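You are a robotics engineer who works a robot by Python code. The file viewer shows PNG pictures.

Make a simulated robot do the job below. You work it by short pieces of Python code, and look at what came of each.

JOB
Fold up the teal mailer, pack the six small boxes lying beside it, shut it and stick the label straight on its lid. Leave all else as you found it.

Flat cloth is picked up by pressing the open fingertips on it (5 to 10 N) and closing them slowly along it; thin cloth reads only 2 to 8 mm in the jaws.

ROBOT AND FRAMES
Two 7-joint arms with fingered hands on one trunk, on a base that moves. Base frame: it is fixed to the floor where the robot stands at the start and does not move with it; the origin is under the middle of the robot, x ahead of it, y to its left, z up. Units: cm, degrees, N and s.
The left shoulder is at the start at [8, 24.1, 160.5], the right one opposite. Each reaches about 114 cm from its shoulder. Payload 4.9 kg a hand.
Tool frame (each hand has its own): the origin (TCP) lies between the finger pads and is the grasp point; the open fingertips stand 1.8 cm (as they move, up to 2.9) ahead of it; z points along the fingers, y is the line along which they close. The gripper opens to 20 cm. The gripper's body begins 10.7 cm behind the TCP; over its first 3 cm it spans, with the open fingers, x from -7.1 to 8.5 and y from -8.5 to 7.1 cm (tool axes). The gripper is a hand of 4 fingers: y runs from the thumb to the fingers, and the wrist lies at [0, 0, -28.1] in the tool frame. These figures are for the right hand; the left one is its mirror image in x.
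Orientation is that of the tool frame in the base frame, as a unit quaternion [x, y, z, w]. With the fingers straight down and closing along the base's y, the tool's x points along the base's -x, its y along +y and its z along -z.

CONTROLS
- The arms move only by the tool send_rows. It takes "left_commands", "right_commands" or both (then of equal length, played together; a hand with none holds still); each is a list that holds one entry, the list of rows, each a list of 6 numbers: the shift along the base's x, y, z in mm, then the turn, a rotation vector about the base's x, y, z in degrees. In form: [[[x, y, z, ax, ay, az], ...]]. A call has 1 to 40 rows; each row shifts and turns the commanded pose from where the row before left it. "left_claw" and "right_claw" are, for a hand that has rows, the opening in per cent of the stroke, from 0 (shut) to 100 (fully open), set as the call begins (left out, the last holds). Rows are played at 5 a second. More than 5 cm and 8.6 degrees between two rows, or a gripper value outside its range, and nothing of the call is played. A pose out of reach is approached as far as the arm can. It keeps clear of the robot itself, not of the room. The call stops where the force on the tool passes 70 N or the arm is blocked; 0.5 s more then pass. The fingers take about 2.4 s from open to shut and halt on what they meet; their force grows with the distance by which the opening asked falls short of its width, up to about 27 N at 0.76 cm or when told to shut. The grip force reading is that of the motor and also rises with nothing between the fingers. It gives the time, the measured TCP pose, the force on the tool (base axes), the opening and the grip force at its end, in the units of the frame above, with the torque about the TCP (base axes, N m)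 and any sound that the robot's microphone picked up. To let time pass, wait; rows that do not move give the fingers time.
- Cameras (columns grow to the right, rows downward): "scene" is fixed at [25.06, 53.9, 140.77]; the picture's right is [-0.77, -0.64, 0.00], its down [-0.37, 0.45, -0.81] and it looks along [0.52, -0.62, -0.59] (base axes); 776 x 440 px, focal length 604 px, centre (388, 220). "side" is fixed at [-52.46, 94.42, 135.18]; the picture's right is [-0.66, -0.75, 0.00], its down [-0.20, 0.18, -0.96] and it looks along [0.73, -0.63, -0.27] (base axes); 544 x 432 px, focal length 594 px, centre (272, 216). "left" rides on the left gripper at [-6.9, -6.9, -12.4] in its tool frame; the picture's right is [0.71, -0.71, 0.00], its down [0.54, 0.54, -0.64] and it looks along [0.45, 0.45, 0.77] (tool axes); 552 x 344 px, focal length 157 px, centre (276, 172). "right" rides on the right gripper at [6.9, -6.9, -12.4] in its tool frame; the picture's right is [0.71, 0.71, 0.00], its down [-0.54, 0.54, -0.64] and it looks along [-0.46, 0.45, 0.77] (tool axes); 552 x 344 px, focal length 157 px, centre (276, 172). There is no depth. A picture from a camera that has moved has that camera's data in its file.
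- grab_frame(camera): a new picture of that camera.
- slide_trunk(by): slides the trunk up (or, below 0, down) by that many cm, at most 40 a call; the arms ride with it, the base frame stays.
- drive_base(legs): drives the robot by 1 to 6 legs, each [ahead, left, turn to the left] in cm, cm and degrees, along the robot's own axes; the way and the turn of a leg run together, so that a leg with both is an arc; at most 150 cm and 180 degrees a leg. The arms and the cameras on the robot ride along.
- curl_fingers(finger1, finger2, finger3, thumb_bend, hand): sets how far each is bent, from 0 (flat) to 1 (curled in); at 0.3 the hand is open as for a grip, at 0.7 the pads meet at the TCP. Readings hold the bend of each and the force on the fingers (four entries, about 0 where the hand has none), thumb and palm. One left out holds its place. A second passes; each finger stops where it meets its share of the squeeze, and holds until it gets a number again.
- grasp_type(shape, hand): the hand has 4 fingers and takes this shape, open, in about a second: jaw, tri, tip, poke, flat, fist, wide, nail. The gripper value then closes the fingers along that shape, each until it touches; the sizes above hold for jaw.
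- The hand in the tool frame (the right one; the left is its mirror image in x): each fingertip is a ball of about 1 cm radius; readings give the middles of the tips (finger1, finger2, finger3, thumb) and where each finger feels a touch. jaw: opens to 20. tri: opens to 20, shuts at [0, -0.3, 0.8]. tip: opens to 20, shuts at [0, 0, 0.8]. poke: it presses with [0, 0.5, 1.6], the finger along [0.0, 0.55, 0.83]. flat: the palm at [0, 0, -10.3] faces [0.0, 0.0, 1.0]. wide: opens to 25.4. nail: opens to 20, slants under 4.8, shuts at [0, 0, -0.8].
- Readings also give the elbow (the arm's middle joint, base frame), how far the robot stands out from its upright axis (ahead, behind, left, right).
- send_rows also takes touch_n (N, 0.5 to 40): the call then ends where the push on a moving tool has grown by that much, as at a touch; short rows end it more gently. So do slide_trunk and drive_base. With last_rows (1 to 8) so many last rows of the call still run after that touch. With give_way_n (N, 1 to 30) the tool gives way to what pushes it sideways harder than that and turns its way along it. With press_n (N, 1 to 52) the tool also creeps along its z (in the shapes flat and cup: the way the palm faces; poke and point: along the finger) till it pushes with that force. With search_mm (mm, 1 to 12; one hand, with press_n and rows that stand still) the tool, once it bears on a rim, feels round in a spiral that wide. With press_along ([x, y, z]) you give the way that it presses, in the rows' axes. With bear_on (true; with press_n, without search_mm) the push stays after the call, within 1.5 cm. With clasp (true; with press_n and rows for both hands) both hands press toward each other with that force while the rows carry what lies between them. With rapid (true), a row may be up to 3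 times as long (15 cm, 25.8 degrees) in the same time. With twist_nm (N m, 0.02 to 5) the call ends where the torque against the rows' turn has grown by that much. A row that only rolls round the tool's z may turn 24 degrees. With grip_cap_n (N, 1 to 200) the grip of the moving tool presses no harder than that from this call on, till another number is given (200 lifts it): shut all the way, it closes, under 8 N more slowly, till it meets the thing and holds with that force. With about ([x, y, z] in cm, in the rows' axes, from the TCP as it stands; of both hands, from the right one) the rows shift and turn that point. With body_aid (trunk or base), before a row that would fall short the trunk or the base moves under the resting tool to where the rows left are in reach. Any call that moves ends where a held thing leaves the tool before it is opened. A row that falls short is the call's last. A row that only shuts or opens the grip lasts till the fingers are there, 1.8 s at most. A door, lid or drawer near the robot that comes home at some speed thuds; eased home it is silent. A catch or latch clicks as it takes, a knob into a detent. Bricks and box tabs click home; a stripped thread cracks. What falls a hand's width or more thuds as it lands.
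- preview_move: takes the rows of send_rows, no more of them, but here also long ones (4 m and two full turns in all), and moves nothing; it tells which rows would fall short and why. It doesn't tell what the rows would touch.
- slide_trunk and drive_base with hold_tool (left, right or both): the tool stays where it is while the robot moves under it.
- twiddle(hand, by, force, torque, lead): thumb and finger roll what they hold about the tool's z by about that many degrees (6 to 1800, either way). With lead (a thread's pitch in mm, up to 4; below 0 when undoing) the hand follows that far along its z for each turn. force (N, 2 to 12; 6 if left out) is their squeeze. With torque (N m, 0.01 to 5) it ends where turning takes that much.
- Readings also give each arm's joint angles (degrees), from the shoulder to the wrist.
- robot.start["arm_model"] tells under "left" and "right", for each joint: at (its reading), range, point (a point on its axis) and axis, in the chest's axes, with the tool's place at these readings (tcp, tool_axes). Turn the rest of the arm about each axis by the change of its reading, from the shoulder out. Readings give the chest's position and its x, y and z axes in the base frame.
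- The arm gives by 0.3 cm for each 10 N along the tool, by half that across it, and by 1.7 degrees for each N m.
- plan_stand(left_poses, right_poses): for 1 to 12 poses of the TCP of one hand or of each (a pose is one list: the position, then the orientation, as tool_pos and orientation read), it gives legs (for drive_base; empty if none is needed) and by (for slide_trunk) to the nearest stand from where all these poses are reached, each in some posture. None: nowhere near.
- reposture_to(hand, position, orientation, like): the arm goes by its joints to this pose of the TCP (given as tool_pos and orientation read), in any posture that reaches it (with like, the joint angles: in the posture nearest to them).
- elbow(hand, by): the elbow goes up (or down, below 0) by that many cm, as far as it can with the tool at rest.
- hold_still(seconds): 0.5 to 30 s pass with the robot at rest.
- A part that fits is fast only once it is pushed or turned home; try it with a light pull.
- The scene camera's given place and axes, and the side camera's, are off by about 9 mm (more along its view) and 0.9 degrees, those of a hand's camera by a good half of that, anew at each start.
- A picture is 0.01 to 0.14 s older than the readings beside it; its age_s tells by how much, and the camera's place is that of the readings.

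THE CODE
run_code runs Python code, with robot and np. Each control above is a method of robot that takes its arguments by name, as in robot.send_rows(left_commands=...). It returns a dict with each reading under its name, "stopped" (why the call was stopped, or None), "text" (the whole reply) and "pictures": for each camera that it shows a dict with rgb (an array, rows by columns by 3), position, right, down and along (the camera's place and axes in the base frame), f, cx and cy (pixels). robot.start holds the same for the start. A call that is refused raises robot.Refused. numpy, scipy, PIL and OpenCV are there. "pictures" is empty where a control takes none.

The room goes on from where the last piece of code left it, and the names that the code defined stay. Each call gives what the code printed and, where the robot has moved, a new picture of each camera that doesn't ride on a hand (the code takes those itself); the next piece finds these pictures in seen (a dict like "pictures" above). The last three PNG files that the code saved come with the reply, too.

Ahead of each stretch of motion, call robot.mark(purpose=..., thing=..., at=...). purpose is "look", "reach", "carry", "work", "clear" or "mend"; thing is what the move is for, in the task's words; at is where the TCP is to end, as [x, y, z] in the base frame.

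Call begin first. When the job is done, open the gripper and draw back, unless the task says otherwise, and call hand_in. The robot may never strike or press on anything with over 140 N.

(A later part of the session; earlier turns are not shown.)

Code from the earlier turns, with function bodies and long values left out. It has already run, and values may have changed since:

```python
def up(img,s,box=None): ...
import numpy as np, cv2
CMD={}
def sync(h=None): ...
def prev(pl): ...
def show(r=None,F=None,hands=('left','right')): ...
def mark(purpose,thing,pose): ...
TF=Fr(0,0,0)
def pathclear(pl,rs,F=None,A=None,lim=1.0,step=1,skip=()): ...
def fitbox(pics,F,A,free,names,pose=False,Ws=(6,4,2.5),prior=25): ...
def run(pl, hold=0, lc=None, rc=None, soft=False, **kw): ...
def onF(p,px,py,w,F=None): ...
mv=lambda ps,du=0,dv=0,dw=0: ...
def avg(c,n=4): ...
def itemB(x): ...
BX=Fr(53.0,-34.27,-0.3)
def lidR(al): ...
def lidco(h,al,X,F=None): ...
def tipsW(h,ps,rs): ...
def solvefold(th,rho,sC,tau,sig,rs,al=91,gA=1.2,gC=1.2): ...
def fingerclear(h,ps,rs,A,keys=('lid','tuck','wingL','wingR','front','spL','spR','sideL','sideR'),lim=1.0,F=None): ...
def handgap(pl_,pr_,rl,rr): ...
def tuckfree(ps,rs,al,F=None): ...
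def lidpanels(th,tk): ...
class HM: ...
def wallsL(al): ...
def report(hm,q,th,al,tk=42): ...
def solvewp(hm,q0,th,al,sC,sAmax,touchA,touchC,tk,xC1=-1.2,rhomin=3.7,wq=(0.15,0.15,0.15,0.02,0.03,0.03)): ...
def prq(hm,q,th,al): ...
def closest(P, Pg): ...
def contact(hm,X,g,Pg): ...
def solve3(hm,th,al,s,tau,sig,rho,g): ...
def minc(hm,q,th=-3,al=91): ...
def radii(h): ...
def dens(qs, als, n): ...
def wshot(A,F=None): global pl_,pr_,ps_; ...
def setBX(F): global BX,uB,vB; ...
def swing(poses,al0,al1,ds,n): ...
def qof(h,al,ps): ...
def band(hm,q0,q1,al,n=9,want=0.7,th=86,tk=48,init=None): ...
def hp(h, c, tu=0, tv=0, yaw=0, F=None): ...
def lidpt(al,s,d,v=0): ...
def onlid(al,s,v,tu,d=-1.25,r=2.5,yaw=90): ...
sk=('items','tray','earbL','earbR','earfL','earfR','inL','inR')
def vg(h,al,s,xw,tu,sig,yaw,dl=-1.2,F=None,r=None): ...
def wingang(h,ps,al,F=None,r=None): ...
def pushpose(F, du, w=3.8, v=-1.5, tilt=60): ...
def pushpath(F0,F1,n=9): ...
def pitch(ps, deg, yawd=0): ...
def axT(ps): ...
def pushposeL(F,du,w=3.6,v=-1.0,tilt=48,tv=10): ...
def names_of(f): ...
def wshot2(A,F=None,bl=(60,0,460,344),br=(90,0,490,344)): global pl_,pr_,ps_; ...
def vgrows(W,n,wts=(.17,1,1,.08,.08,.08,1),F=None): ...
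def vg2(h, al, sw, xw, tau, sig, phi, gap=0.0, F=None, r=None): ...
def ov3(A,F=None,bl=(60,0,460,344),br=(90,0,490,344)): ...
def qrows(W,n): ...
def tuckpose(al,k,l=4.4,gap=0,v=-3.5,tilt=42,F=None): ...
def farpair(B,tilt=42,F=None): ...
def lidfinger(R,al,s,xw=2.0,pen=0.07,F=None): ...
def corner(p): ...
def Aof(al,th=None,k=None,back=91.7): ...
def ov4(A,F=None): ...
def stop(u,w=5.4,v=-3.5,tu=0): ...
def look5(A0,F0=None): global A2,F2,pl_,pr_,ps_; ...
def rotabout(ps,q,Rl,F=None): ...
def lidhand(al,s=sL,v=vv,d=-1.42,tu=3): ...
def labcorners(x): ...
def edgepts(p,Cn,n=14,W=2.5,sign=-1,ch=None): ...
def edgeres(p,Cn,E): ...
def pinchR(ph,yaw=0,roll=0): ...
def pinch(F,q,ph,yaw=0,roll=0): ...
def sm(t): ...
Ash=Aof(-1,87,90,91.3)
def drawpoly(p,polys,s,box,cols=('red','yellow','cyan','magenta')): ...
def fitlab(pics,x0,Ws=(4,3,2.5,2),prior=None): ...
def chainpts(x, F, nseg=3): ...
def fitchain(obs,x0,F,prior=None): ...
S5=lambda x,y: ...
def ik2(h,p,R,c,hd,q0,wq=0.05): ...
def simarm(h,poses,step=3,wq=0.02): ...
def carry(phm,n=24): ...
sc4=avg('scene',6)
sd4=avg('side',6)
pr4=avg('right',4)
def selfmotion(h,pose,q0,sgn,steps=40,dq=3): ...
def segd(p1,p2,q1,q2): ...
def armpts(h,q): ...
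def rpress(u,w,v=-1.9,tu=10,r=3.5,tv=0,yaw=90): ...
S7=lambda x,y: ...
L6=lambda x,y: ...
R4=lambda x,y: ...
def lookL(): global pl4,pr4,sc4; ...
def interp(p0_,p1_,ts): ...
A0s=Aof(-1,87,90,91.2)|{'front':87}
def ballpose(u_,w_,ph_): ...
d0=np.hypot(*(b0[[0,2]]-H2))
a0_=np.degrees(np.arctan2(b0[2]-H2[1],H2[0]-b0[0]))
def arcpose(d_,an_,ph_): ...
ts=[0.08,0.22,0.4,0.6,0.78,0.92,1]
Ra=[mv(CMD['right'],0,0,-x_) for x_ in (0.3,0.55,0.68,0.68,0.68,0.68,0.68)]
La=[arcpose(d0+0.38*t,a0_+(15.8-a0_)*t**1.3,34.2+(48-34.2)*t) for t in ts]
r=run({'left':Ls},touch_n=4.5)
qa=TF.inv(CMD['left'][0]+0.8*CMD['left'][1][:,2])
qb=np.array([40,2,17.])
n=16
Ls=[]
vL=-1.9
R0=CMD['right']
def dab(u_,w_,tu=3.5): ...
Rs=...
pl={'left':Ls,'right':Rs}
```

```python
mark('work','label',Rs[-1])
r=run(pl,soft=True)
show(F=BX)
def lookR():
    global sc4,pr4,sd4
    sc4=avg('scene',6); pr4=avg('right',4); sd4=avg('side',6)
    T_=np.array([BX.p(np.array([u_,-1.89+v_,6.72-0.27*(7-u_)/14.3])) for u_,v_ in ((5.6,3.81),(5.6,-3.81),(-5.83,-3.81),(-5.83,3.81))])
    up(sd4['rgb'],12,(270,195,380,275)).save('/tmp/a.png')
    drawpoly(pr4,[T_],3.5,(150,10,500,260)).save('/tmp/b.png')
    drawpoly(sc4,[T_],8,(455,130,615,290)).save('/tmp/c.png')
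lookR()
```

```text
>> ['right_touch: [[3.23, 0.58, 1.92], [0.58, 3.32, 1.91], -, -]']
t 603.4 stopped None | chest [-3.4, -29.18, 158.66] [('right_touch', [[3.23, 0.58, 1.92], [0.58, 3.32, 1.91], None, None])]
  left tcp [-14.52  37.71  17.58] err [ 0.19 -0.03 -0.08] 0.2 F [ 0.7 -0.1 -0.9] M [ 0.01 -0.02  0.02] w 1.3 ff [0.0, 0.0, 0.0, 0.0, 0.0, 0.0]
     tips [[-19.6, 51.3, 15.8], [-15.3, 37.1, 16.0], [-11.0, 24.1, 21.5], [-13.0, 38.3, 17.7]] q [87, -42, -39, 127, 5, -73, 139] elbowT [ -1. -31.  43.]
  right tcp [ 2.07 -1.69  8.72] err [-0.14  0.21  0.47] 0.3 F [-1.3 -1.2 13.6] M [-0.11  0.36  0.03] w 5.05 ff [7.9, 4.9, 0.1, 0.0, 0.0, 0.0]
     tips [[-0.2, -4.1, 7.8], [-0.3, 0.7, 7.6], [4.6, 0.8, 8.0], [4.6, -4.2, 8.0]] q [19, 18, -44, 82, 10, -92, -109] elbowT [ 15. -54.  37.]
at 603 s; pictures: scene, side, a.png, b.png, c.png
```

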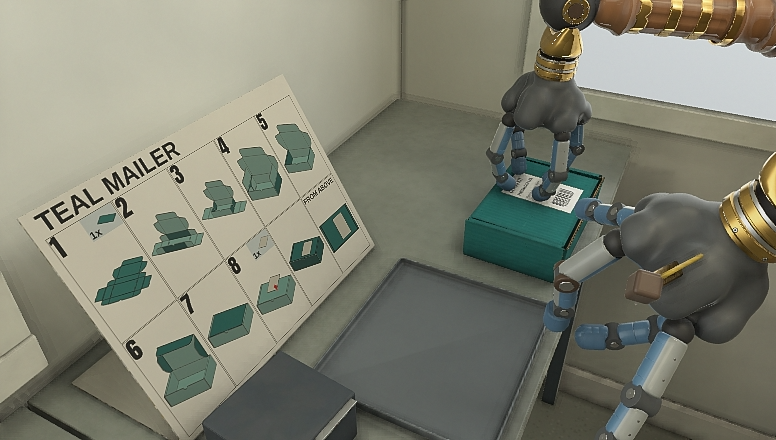

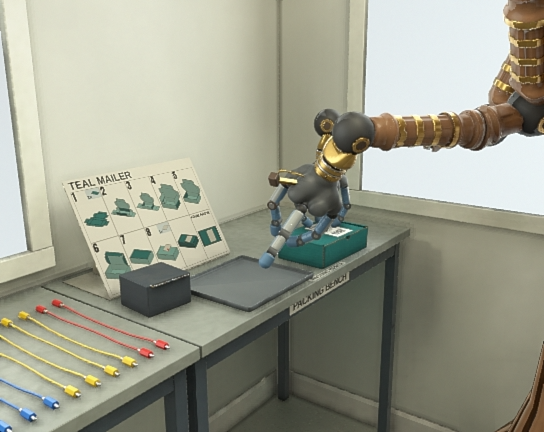

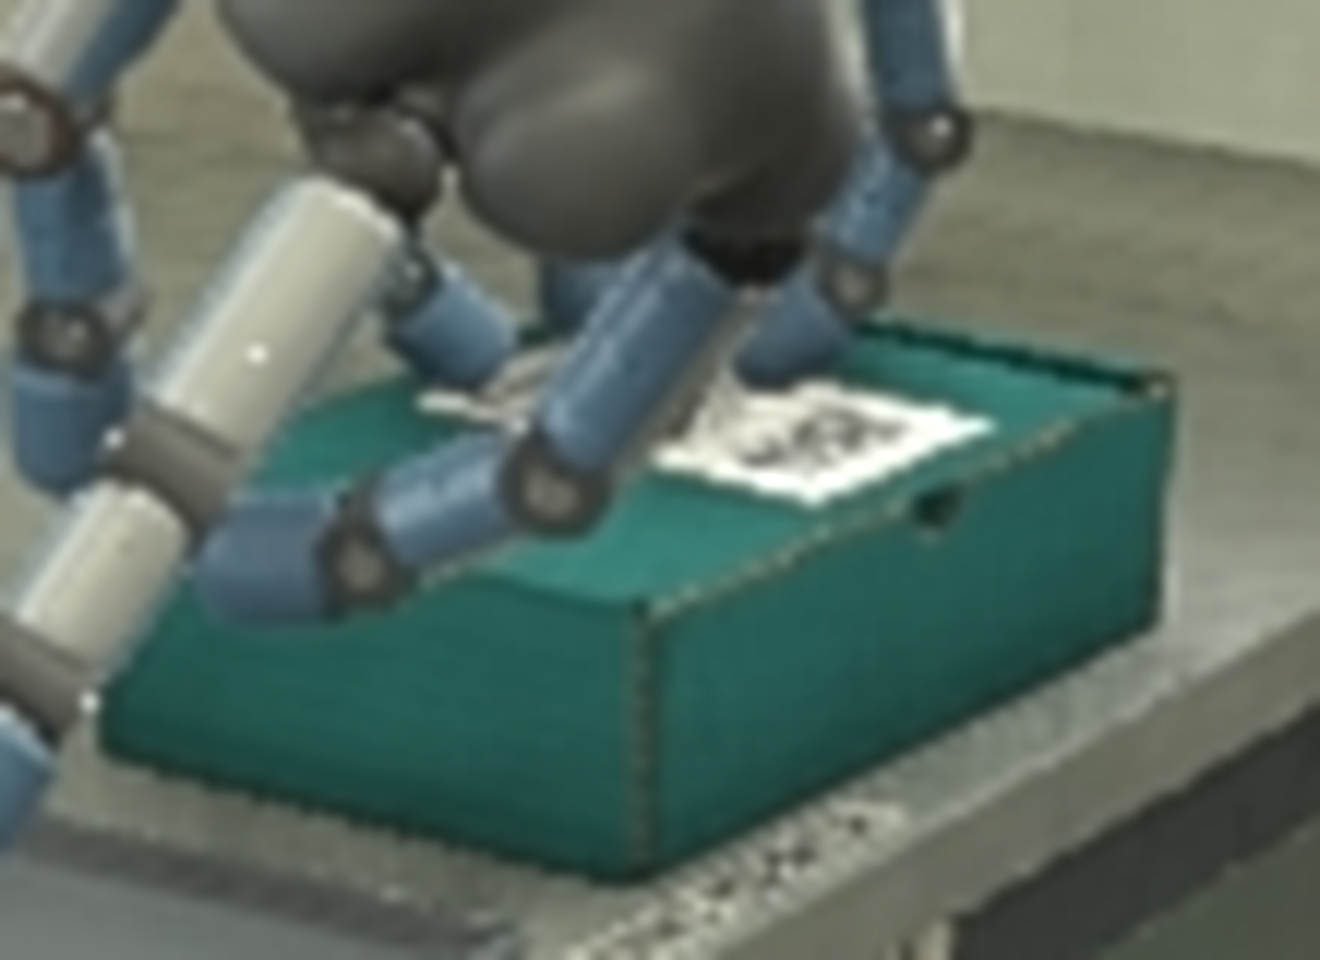

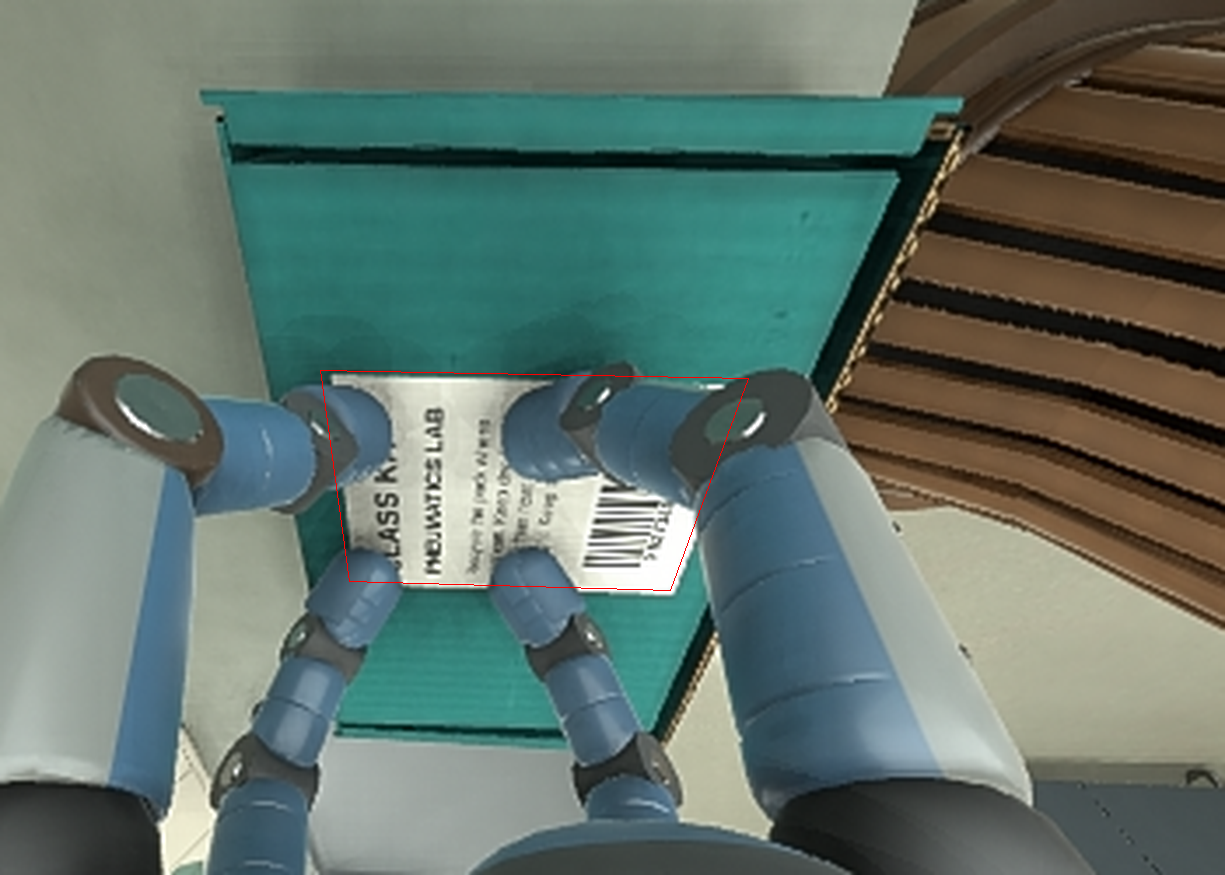

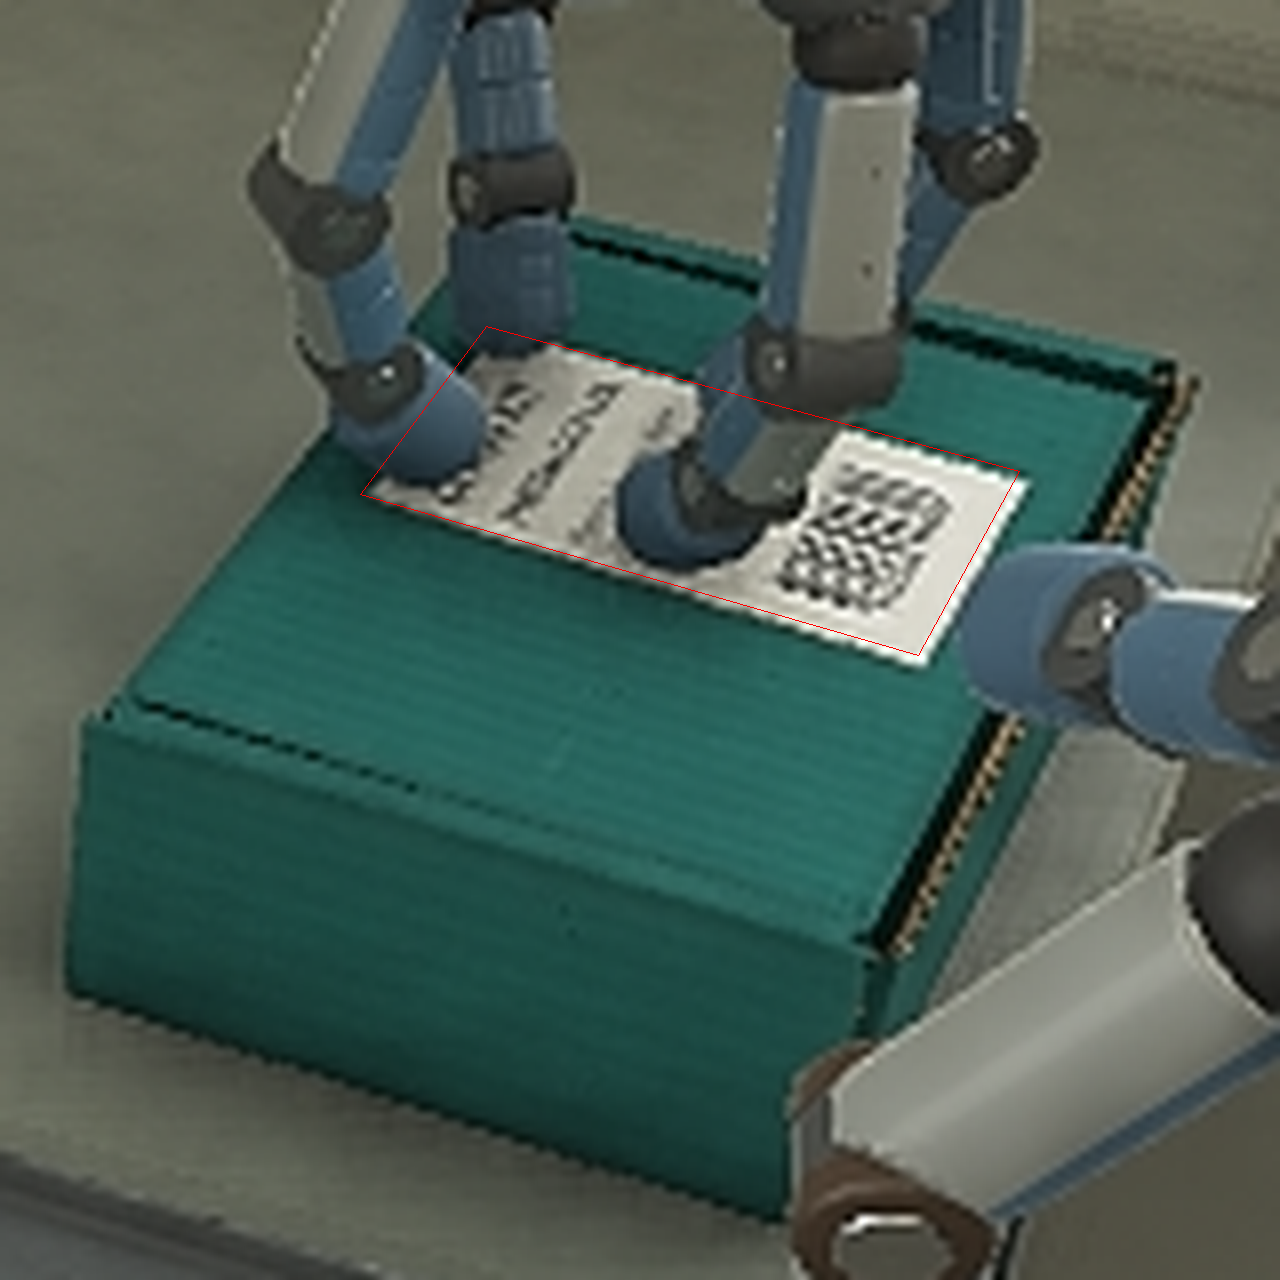

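```python
Rs=[dab(-0.25,7.9,3.8),dab(-0.9,8.6,3.5),dab(-2.4,8.85,3.2),dab(-3.8,8.7,3),dab(-4.4,8.2,2.8),dab(-4.45,7.7,2.8),dab(-4.45,7.35,2.8),dab(-4.45,7.12,2.8)]
prev({'right':Rs})
mark('work','label',Rs[-1])
r=run({'right':Rs},hold=4,soft=True)
show(F=BX,hands=('right',))
lookR()
```

```text
preview 8 rows: every row is in reach
right fingertips at the last pose, as now bent (base frame): [[55.9, -29.2, 87.0], [55.1, -24.5, 87.0], [59.8, -23.6, 87.2], [60.7, -28.4, 87.3]]
  >> ['left_mean force: [0.07, 0.13, -0.03]', 'right_mean force: [-3.17, -0.2, 13.97]', 'right_touch: [[3.26, 0.43, 1.83], [0.29, 3.27, 1.85], -, -]']
t 606.1 stopped None | chest [-3.46, -29.23, 158.68] [('right_touch', [[3.26, 0.43, 1.83], [0.29, 3.27, 1.85], None, None])]
  right tcp [-2.17 -1.82  8.47] err [-0.15  0.08  0.43] 0.3 F [-3.5  0.7 14.4] M [0.   0.41 0.02] w 5.1 ff [6.9, 7.3, 0.0, 0.0, 0.0, 0.1]
     tips [[-4.6, -4.4, 7.5], [-4.6, 0.6, 7.7], [0.3, 0.6, 7.7], [0.3, -4.3, 7.7]] q [21, 13, -44, 88, 7, -94, -110] elbowT [ 11. -53.  36.]
at 606 s; pictures: scene, side, a.png, b.png, c.png
```

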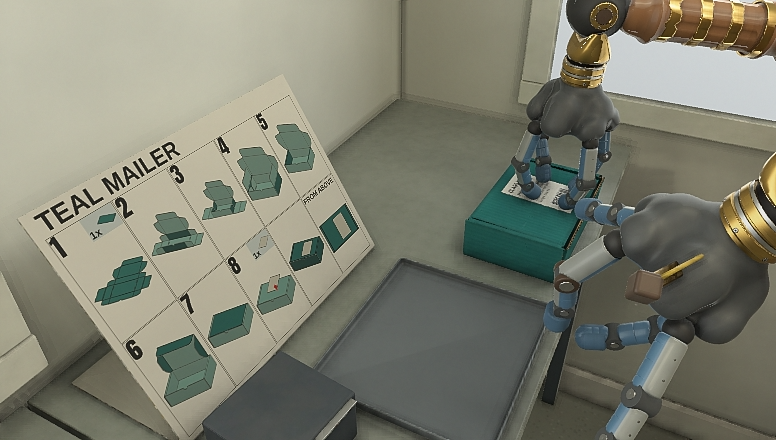

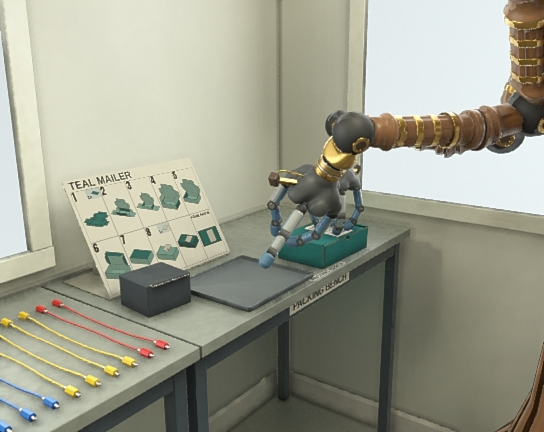

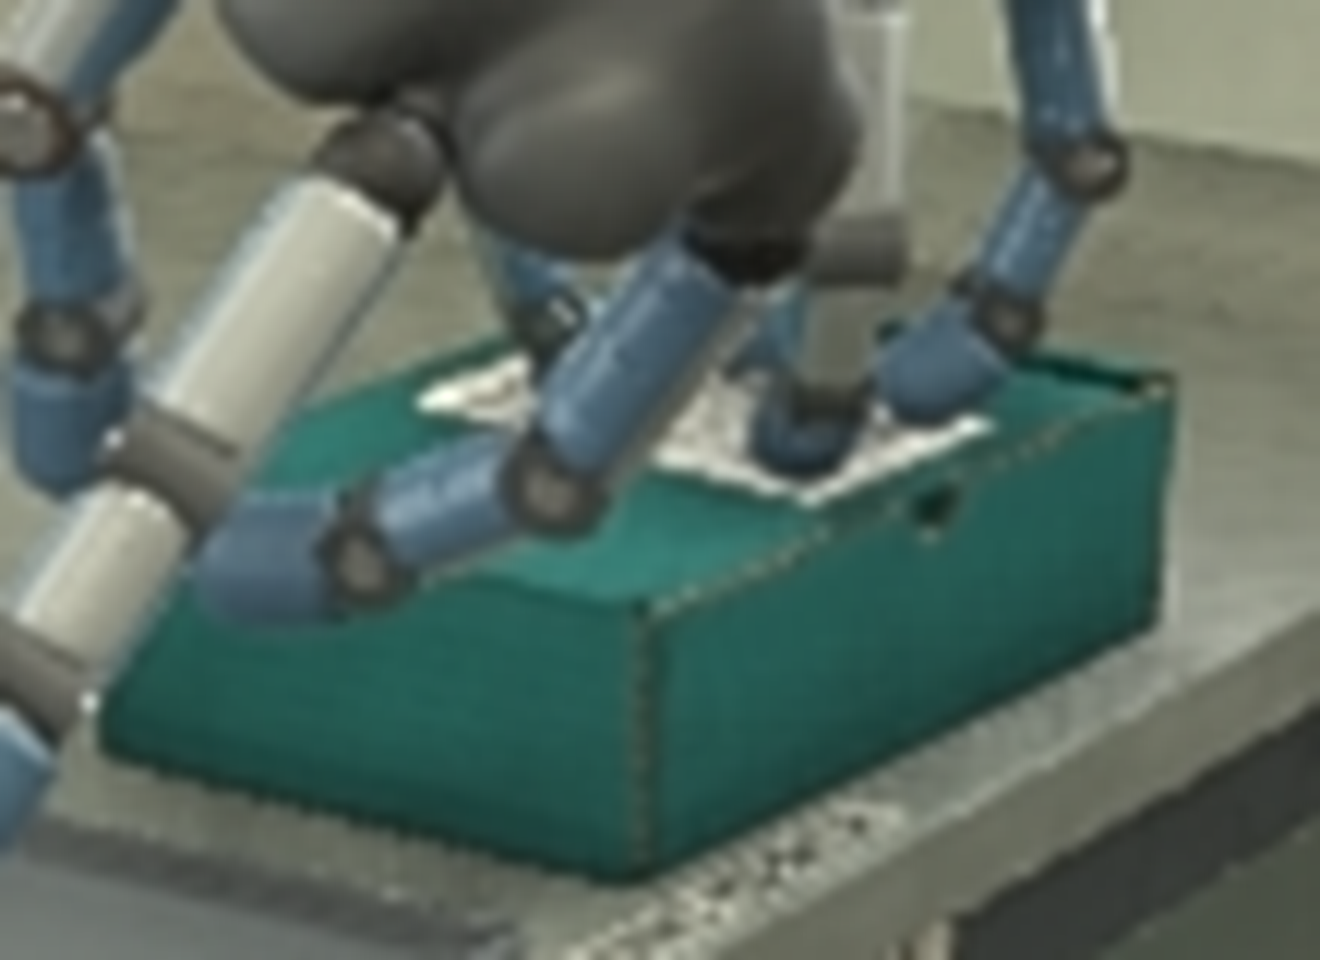

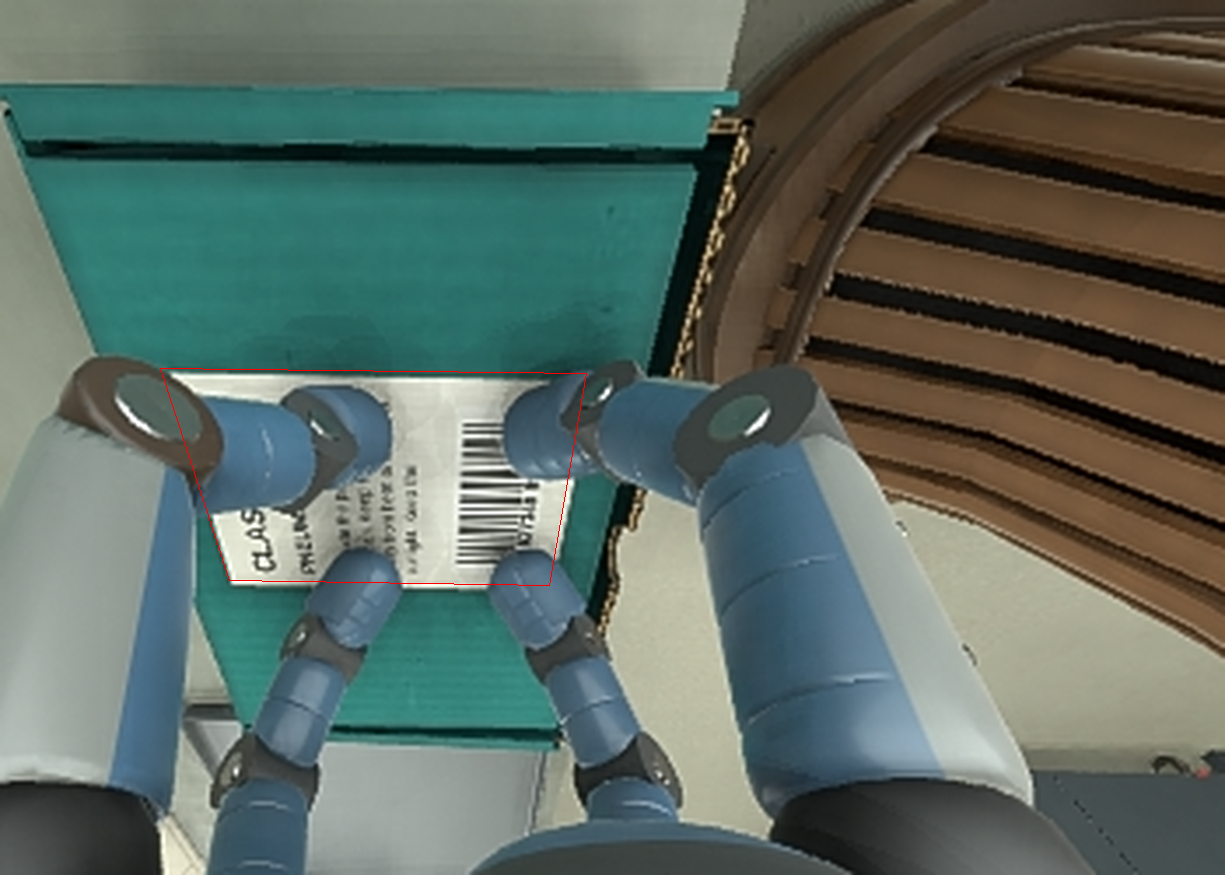

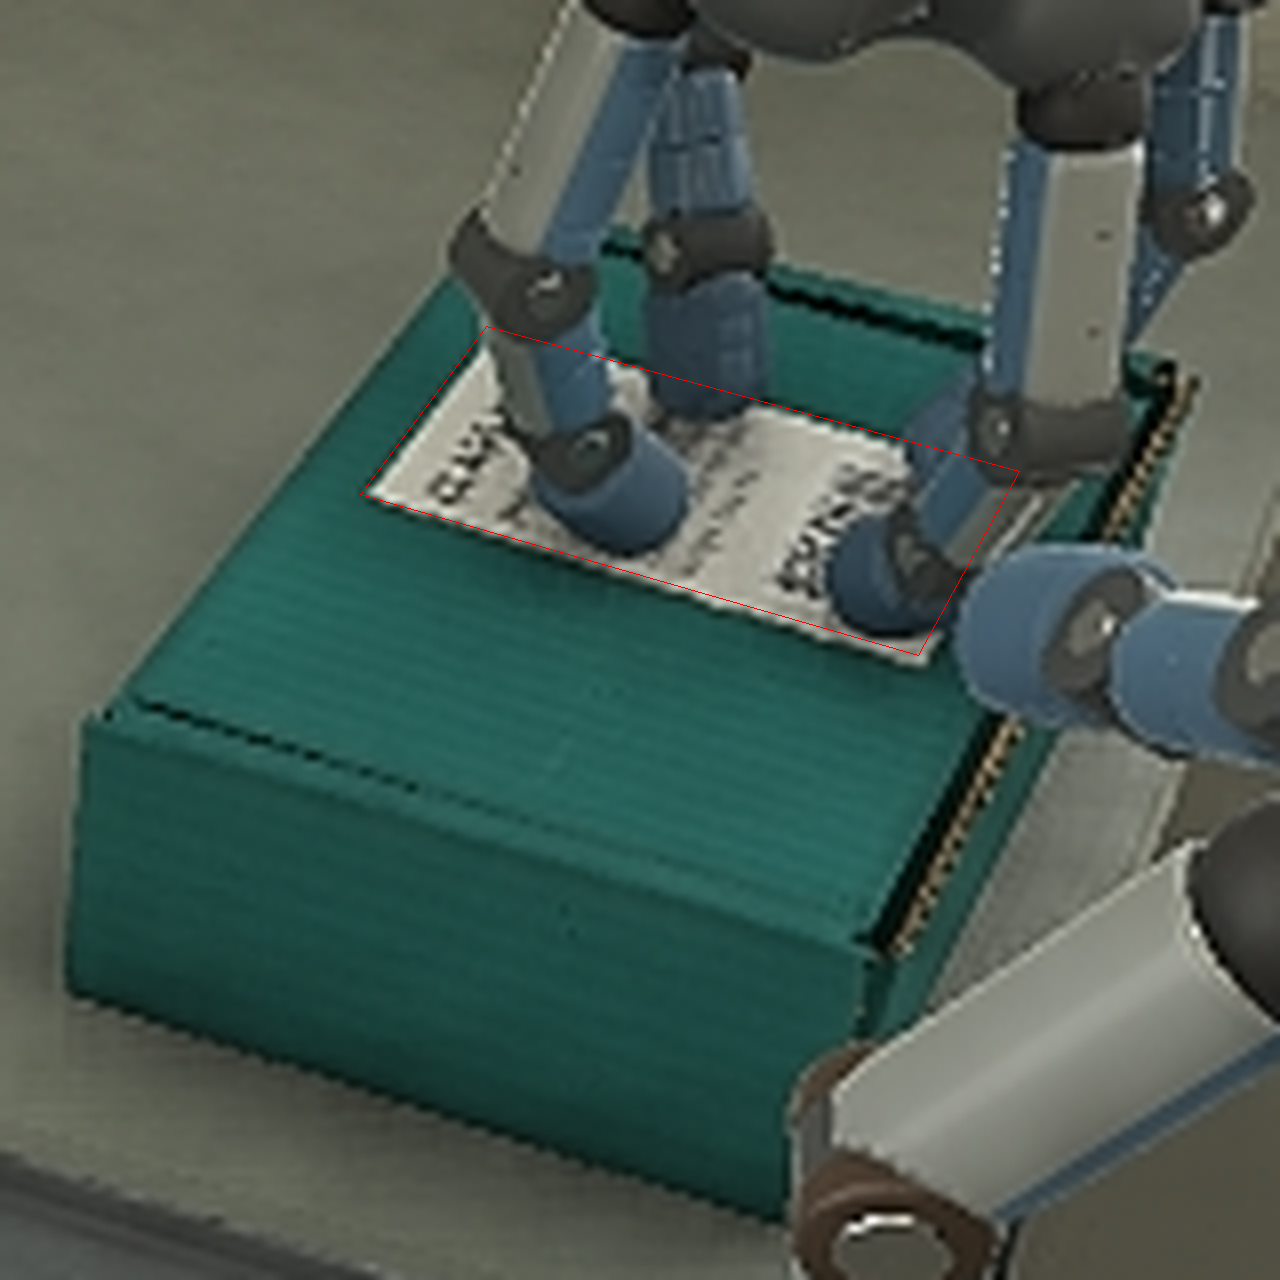

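```python
c0_=CMD['right']
def rub(u_,w_): return rpress(u_,w_,vL,tu=3,r=1.6)
Rs=[mv(c0_,0,0,0.75),mv(c0_,-0.5,0,1.3),rub(-4.75,8.45),rub(-4.95,8.0),rub(-5.0,7.62)]
print([BX.inv(p[0]).round(2) for p in Rs])
mark('work','label',rub(2.4,7.7))
r=run({'right':Rs[:1]}) if False else None
r=run({'right':Rs},rc=6,soft=True)
show(F=BX,hands=('right',))
Rs2=[rub(u_,7.62) for u_ in (-5.0,-5.0,-4.6,-3.8,-2.8,-1.8,-0.8,0.2,1.2,2.0,2.35,2.35,2.35)]
r=run({'right':Rs2},press_n=11,soft=True)
show(F=BX,hands=('right',))
lookR()
```

```text
[array([-2.02, -1.9 ,  8.79]), array([-2.52, -1.9 ,  9.34]), array([-3.66, -1.9 ,  9.31]), array([-3.86, -1.9 ,  8.86]), array([-3.91, -1.9 ,  8.48])]
t 607.6 stopped None | chest [-3.28, -29.28, 158.62] []
  right tcp [-4.08 -1.85  8.37] err [-0.17  0.05 -0.11] 0.5 F [ 0.6 -0.5  0.3] M [0.   0.01 0.01] w 1.72 ff [0.0, 0.0, 0.0, 0.1, 0.1, 0.1]
     tips [[-4.7, -2.5, 7.9], [-4.8, -1.1, 7.9], [-3.4, -1.1, 8.0], [-3.2, -2.8, 7.9]] q [22, 9, -44, 91, 5, -95, -111] elbowT [  9. -53.  35.]
  >> ['left_mean force: [-0.18, 0.38, 0.3]', 'right_mean force: [-3.71, -0.54, 9.67]', 'right_touch: [[1.38, 0.4, 1.85], [0.42, 1.49, 1.92], -, -]']
t 610.7 stopped None | chest [-3.28, -29.2, 158.65] [('right_touch', [[1.38, 0.4, 1.85], [0.42, 1.49, 1.92], None, None])]
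  right tcp [ 3.1  -1.83  8.74] err [-0.34  0.07  0.26] 0.3 F [-2.6 -0.4  9.1] M [0.02 0.17 0.02] w 1.25 ff [4.5, 4.5, 0.0, 0.1, 0.0, 0.1]
     tips [[2.1, -2.9, 7.9], [2.1, -0.6, 7.9], [4.3, -0.7, 8.0], [4.2, -3.0, 8.0]] q [17, 20, -43, 79, 12, -92, -109] elbowT [ 17. -55.  38.]
at 611 s; pictures: scene, side, a.png, b.png, c.png
```

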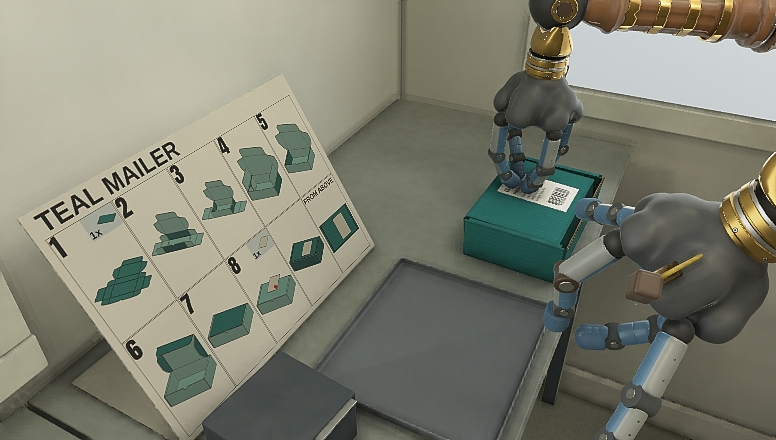

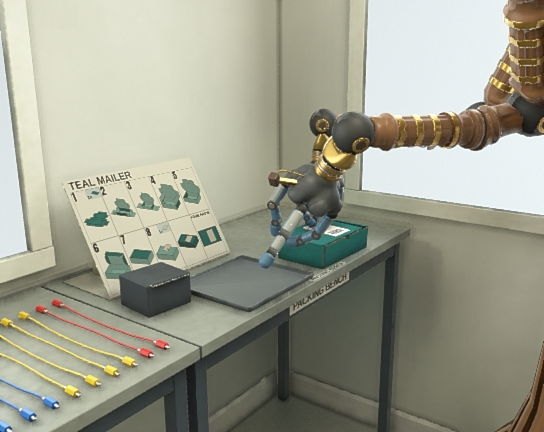

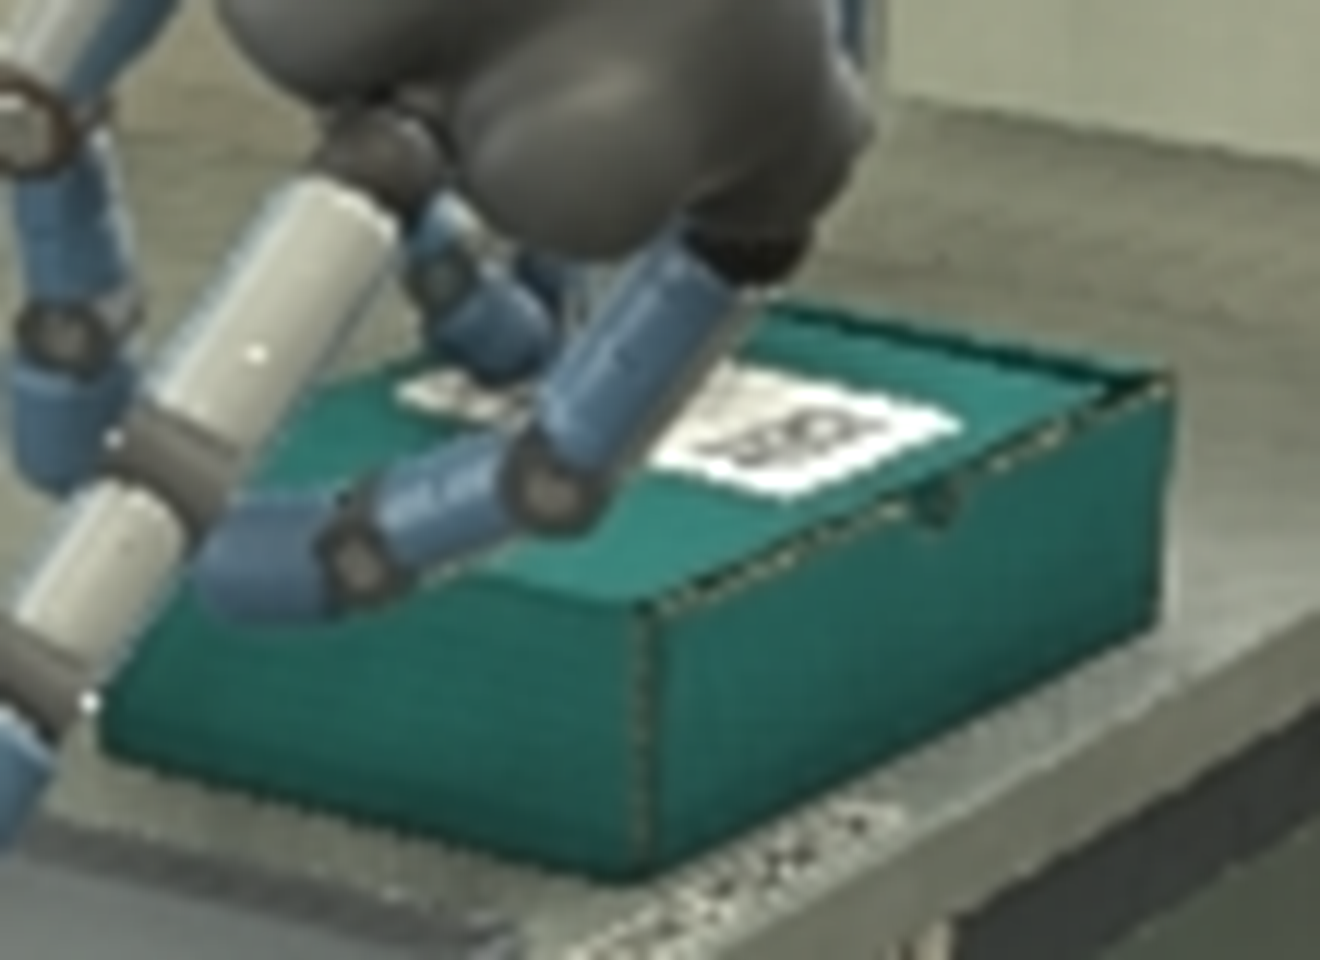

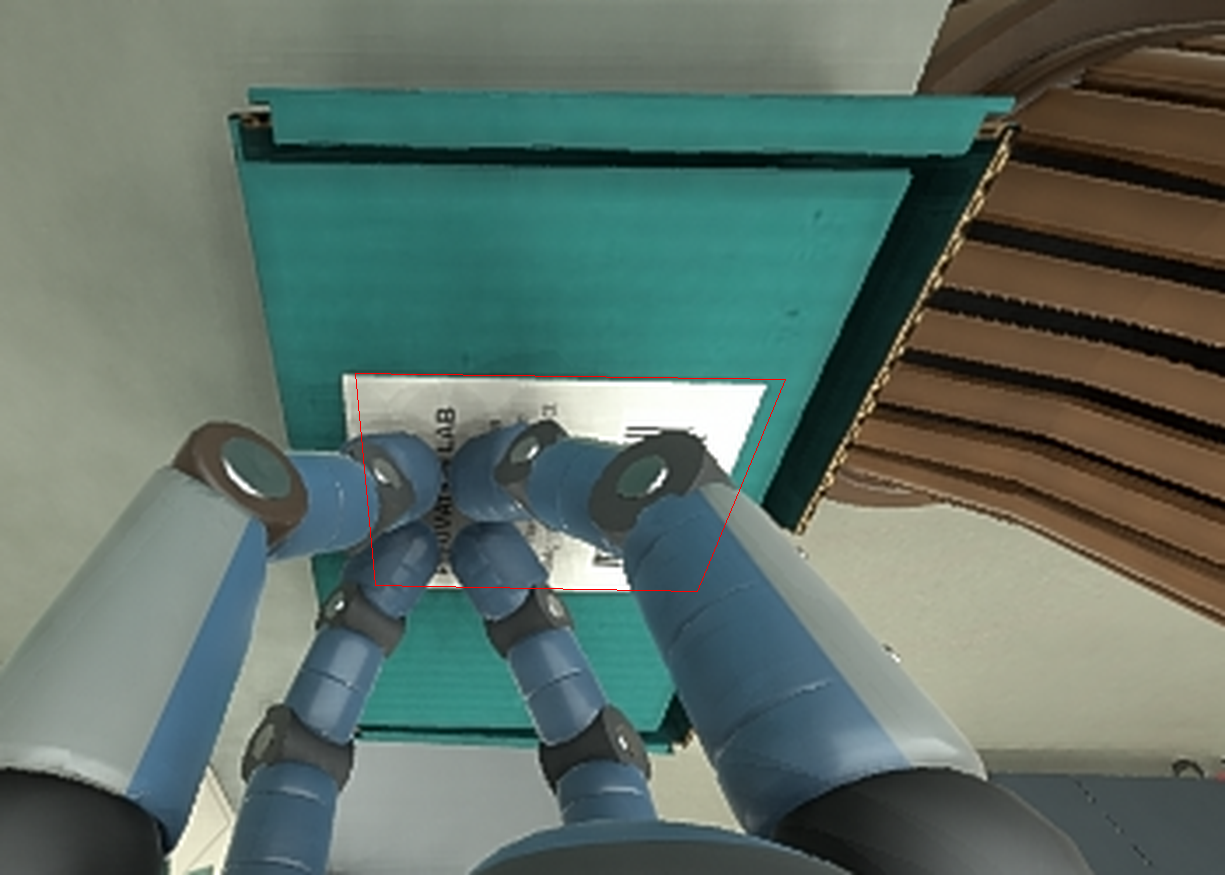

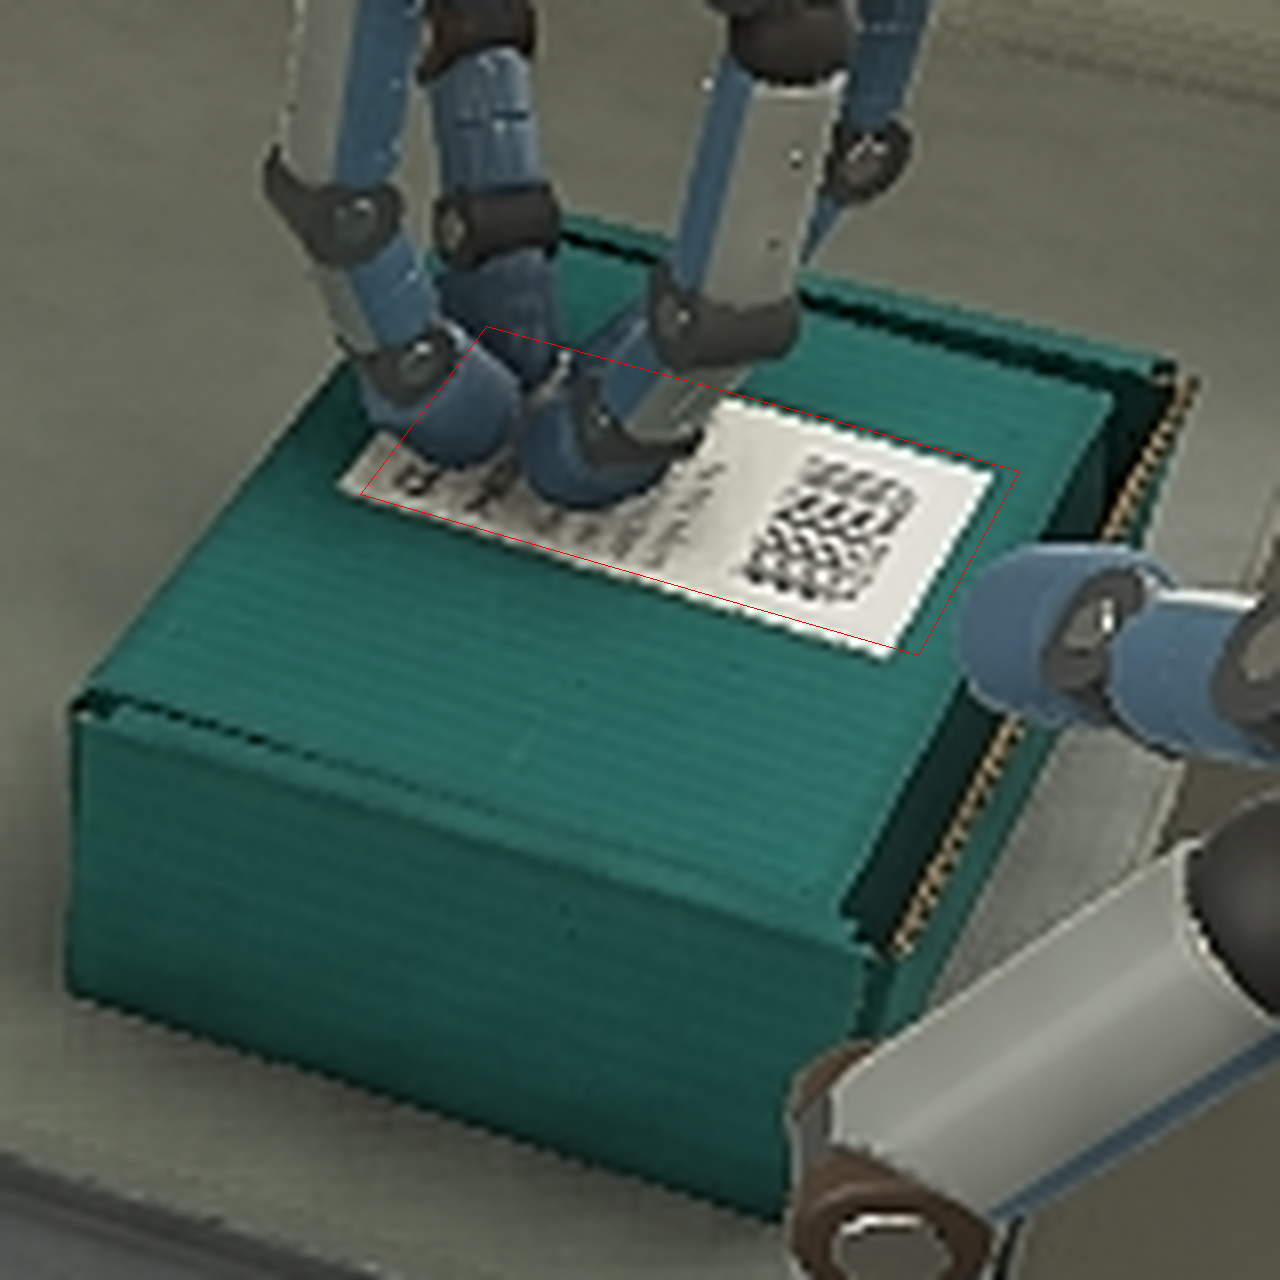

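```python
def lidmeas():
    pr_=avg('right',4); sc_=avg('scene',6)
    F2,A2=fitbox([pr_,sc_],BX,A0s,['back','front'],['front','sideL','sideR','spR','spL','back','lid'],pose=True,Ws=(7,5,3,2))
    return F2,A2
print('right cam now: lid BR',onF(pr4,150+243/3.5,10+162/3.5,6.72,BX).round(2),'FR',onF(pr4,150+910/3.5,10+172/3.5,6.45,BX).round(2),'outer wall ends',onF(pr4,150+249/3.5,10+89/3.5,6.8,BX).round(2),onF(pr4,150+1015/3.5,10+98/3.5,6.8,BX).round(2))
c0_=CMD['right']; print(BX.inv(c0_[0]))
Rs=[mv(c0_,-x_,0,0) for x_ in (0.3,0.7,1.1,1.45,1.65,1.65,1.65)]
mark('mend','mailer lid',Rs[-1])
r=run({'right':Rs},press_n=12,soft=True)
show(F=BX,hands=('right',))
lookR()
```

```text
right cam now: lid BR [  7.61 -10.26   6.72] FR [ -6.64 -10.19   6.45] outer wall ends [  7.19 -11.44   6.8 ] [ -7.77 -11.39   6.8 ]
[ 3.43778096 -1.9         8.47810606]
  >> ['left_mean force: [-0.2, -0.11, -0.12]', 'right_mean force: [3.98, 0.63, 13.0]', 'right_touch: [[1.28, 0.48, 1.9], [0.64, 1.32, 1.93], [-1.43, 0.53, 2.09], -]']
t 612.6 stopped None | chest [-3.25, -29.2, 158.65] [('right_touch', [[1.28, 0.48, 1.9], [0.64, 1.32, 1.93], [-1.43, 0.53, 2.09], None])]
  right tcp [ 1.83 -1.85  8.56] err [0.04 0.05 0.08] 0.7 F [ 2.2 -0.3 13.9] M [ 0.05  0.02 -0.01] w 1.16 ff [5.3, 3.8, 4.4, 0.1, 0.0, 0.0]
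     tips [[0.8, -2.9, 7.7], [0.8, -0.9, 7.7], [3.1, -0.9, 7.9], [3.0, -3.0, 7.8]] q [18, 18, -43, 82, 10, -92, -109] elbowT [ 15. -55.  37.]
at 613 s; pictures: scene, side, a.png, b.png, c.png
```

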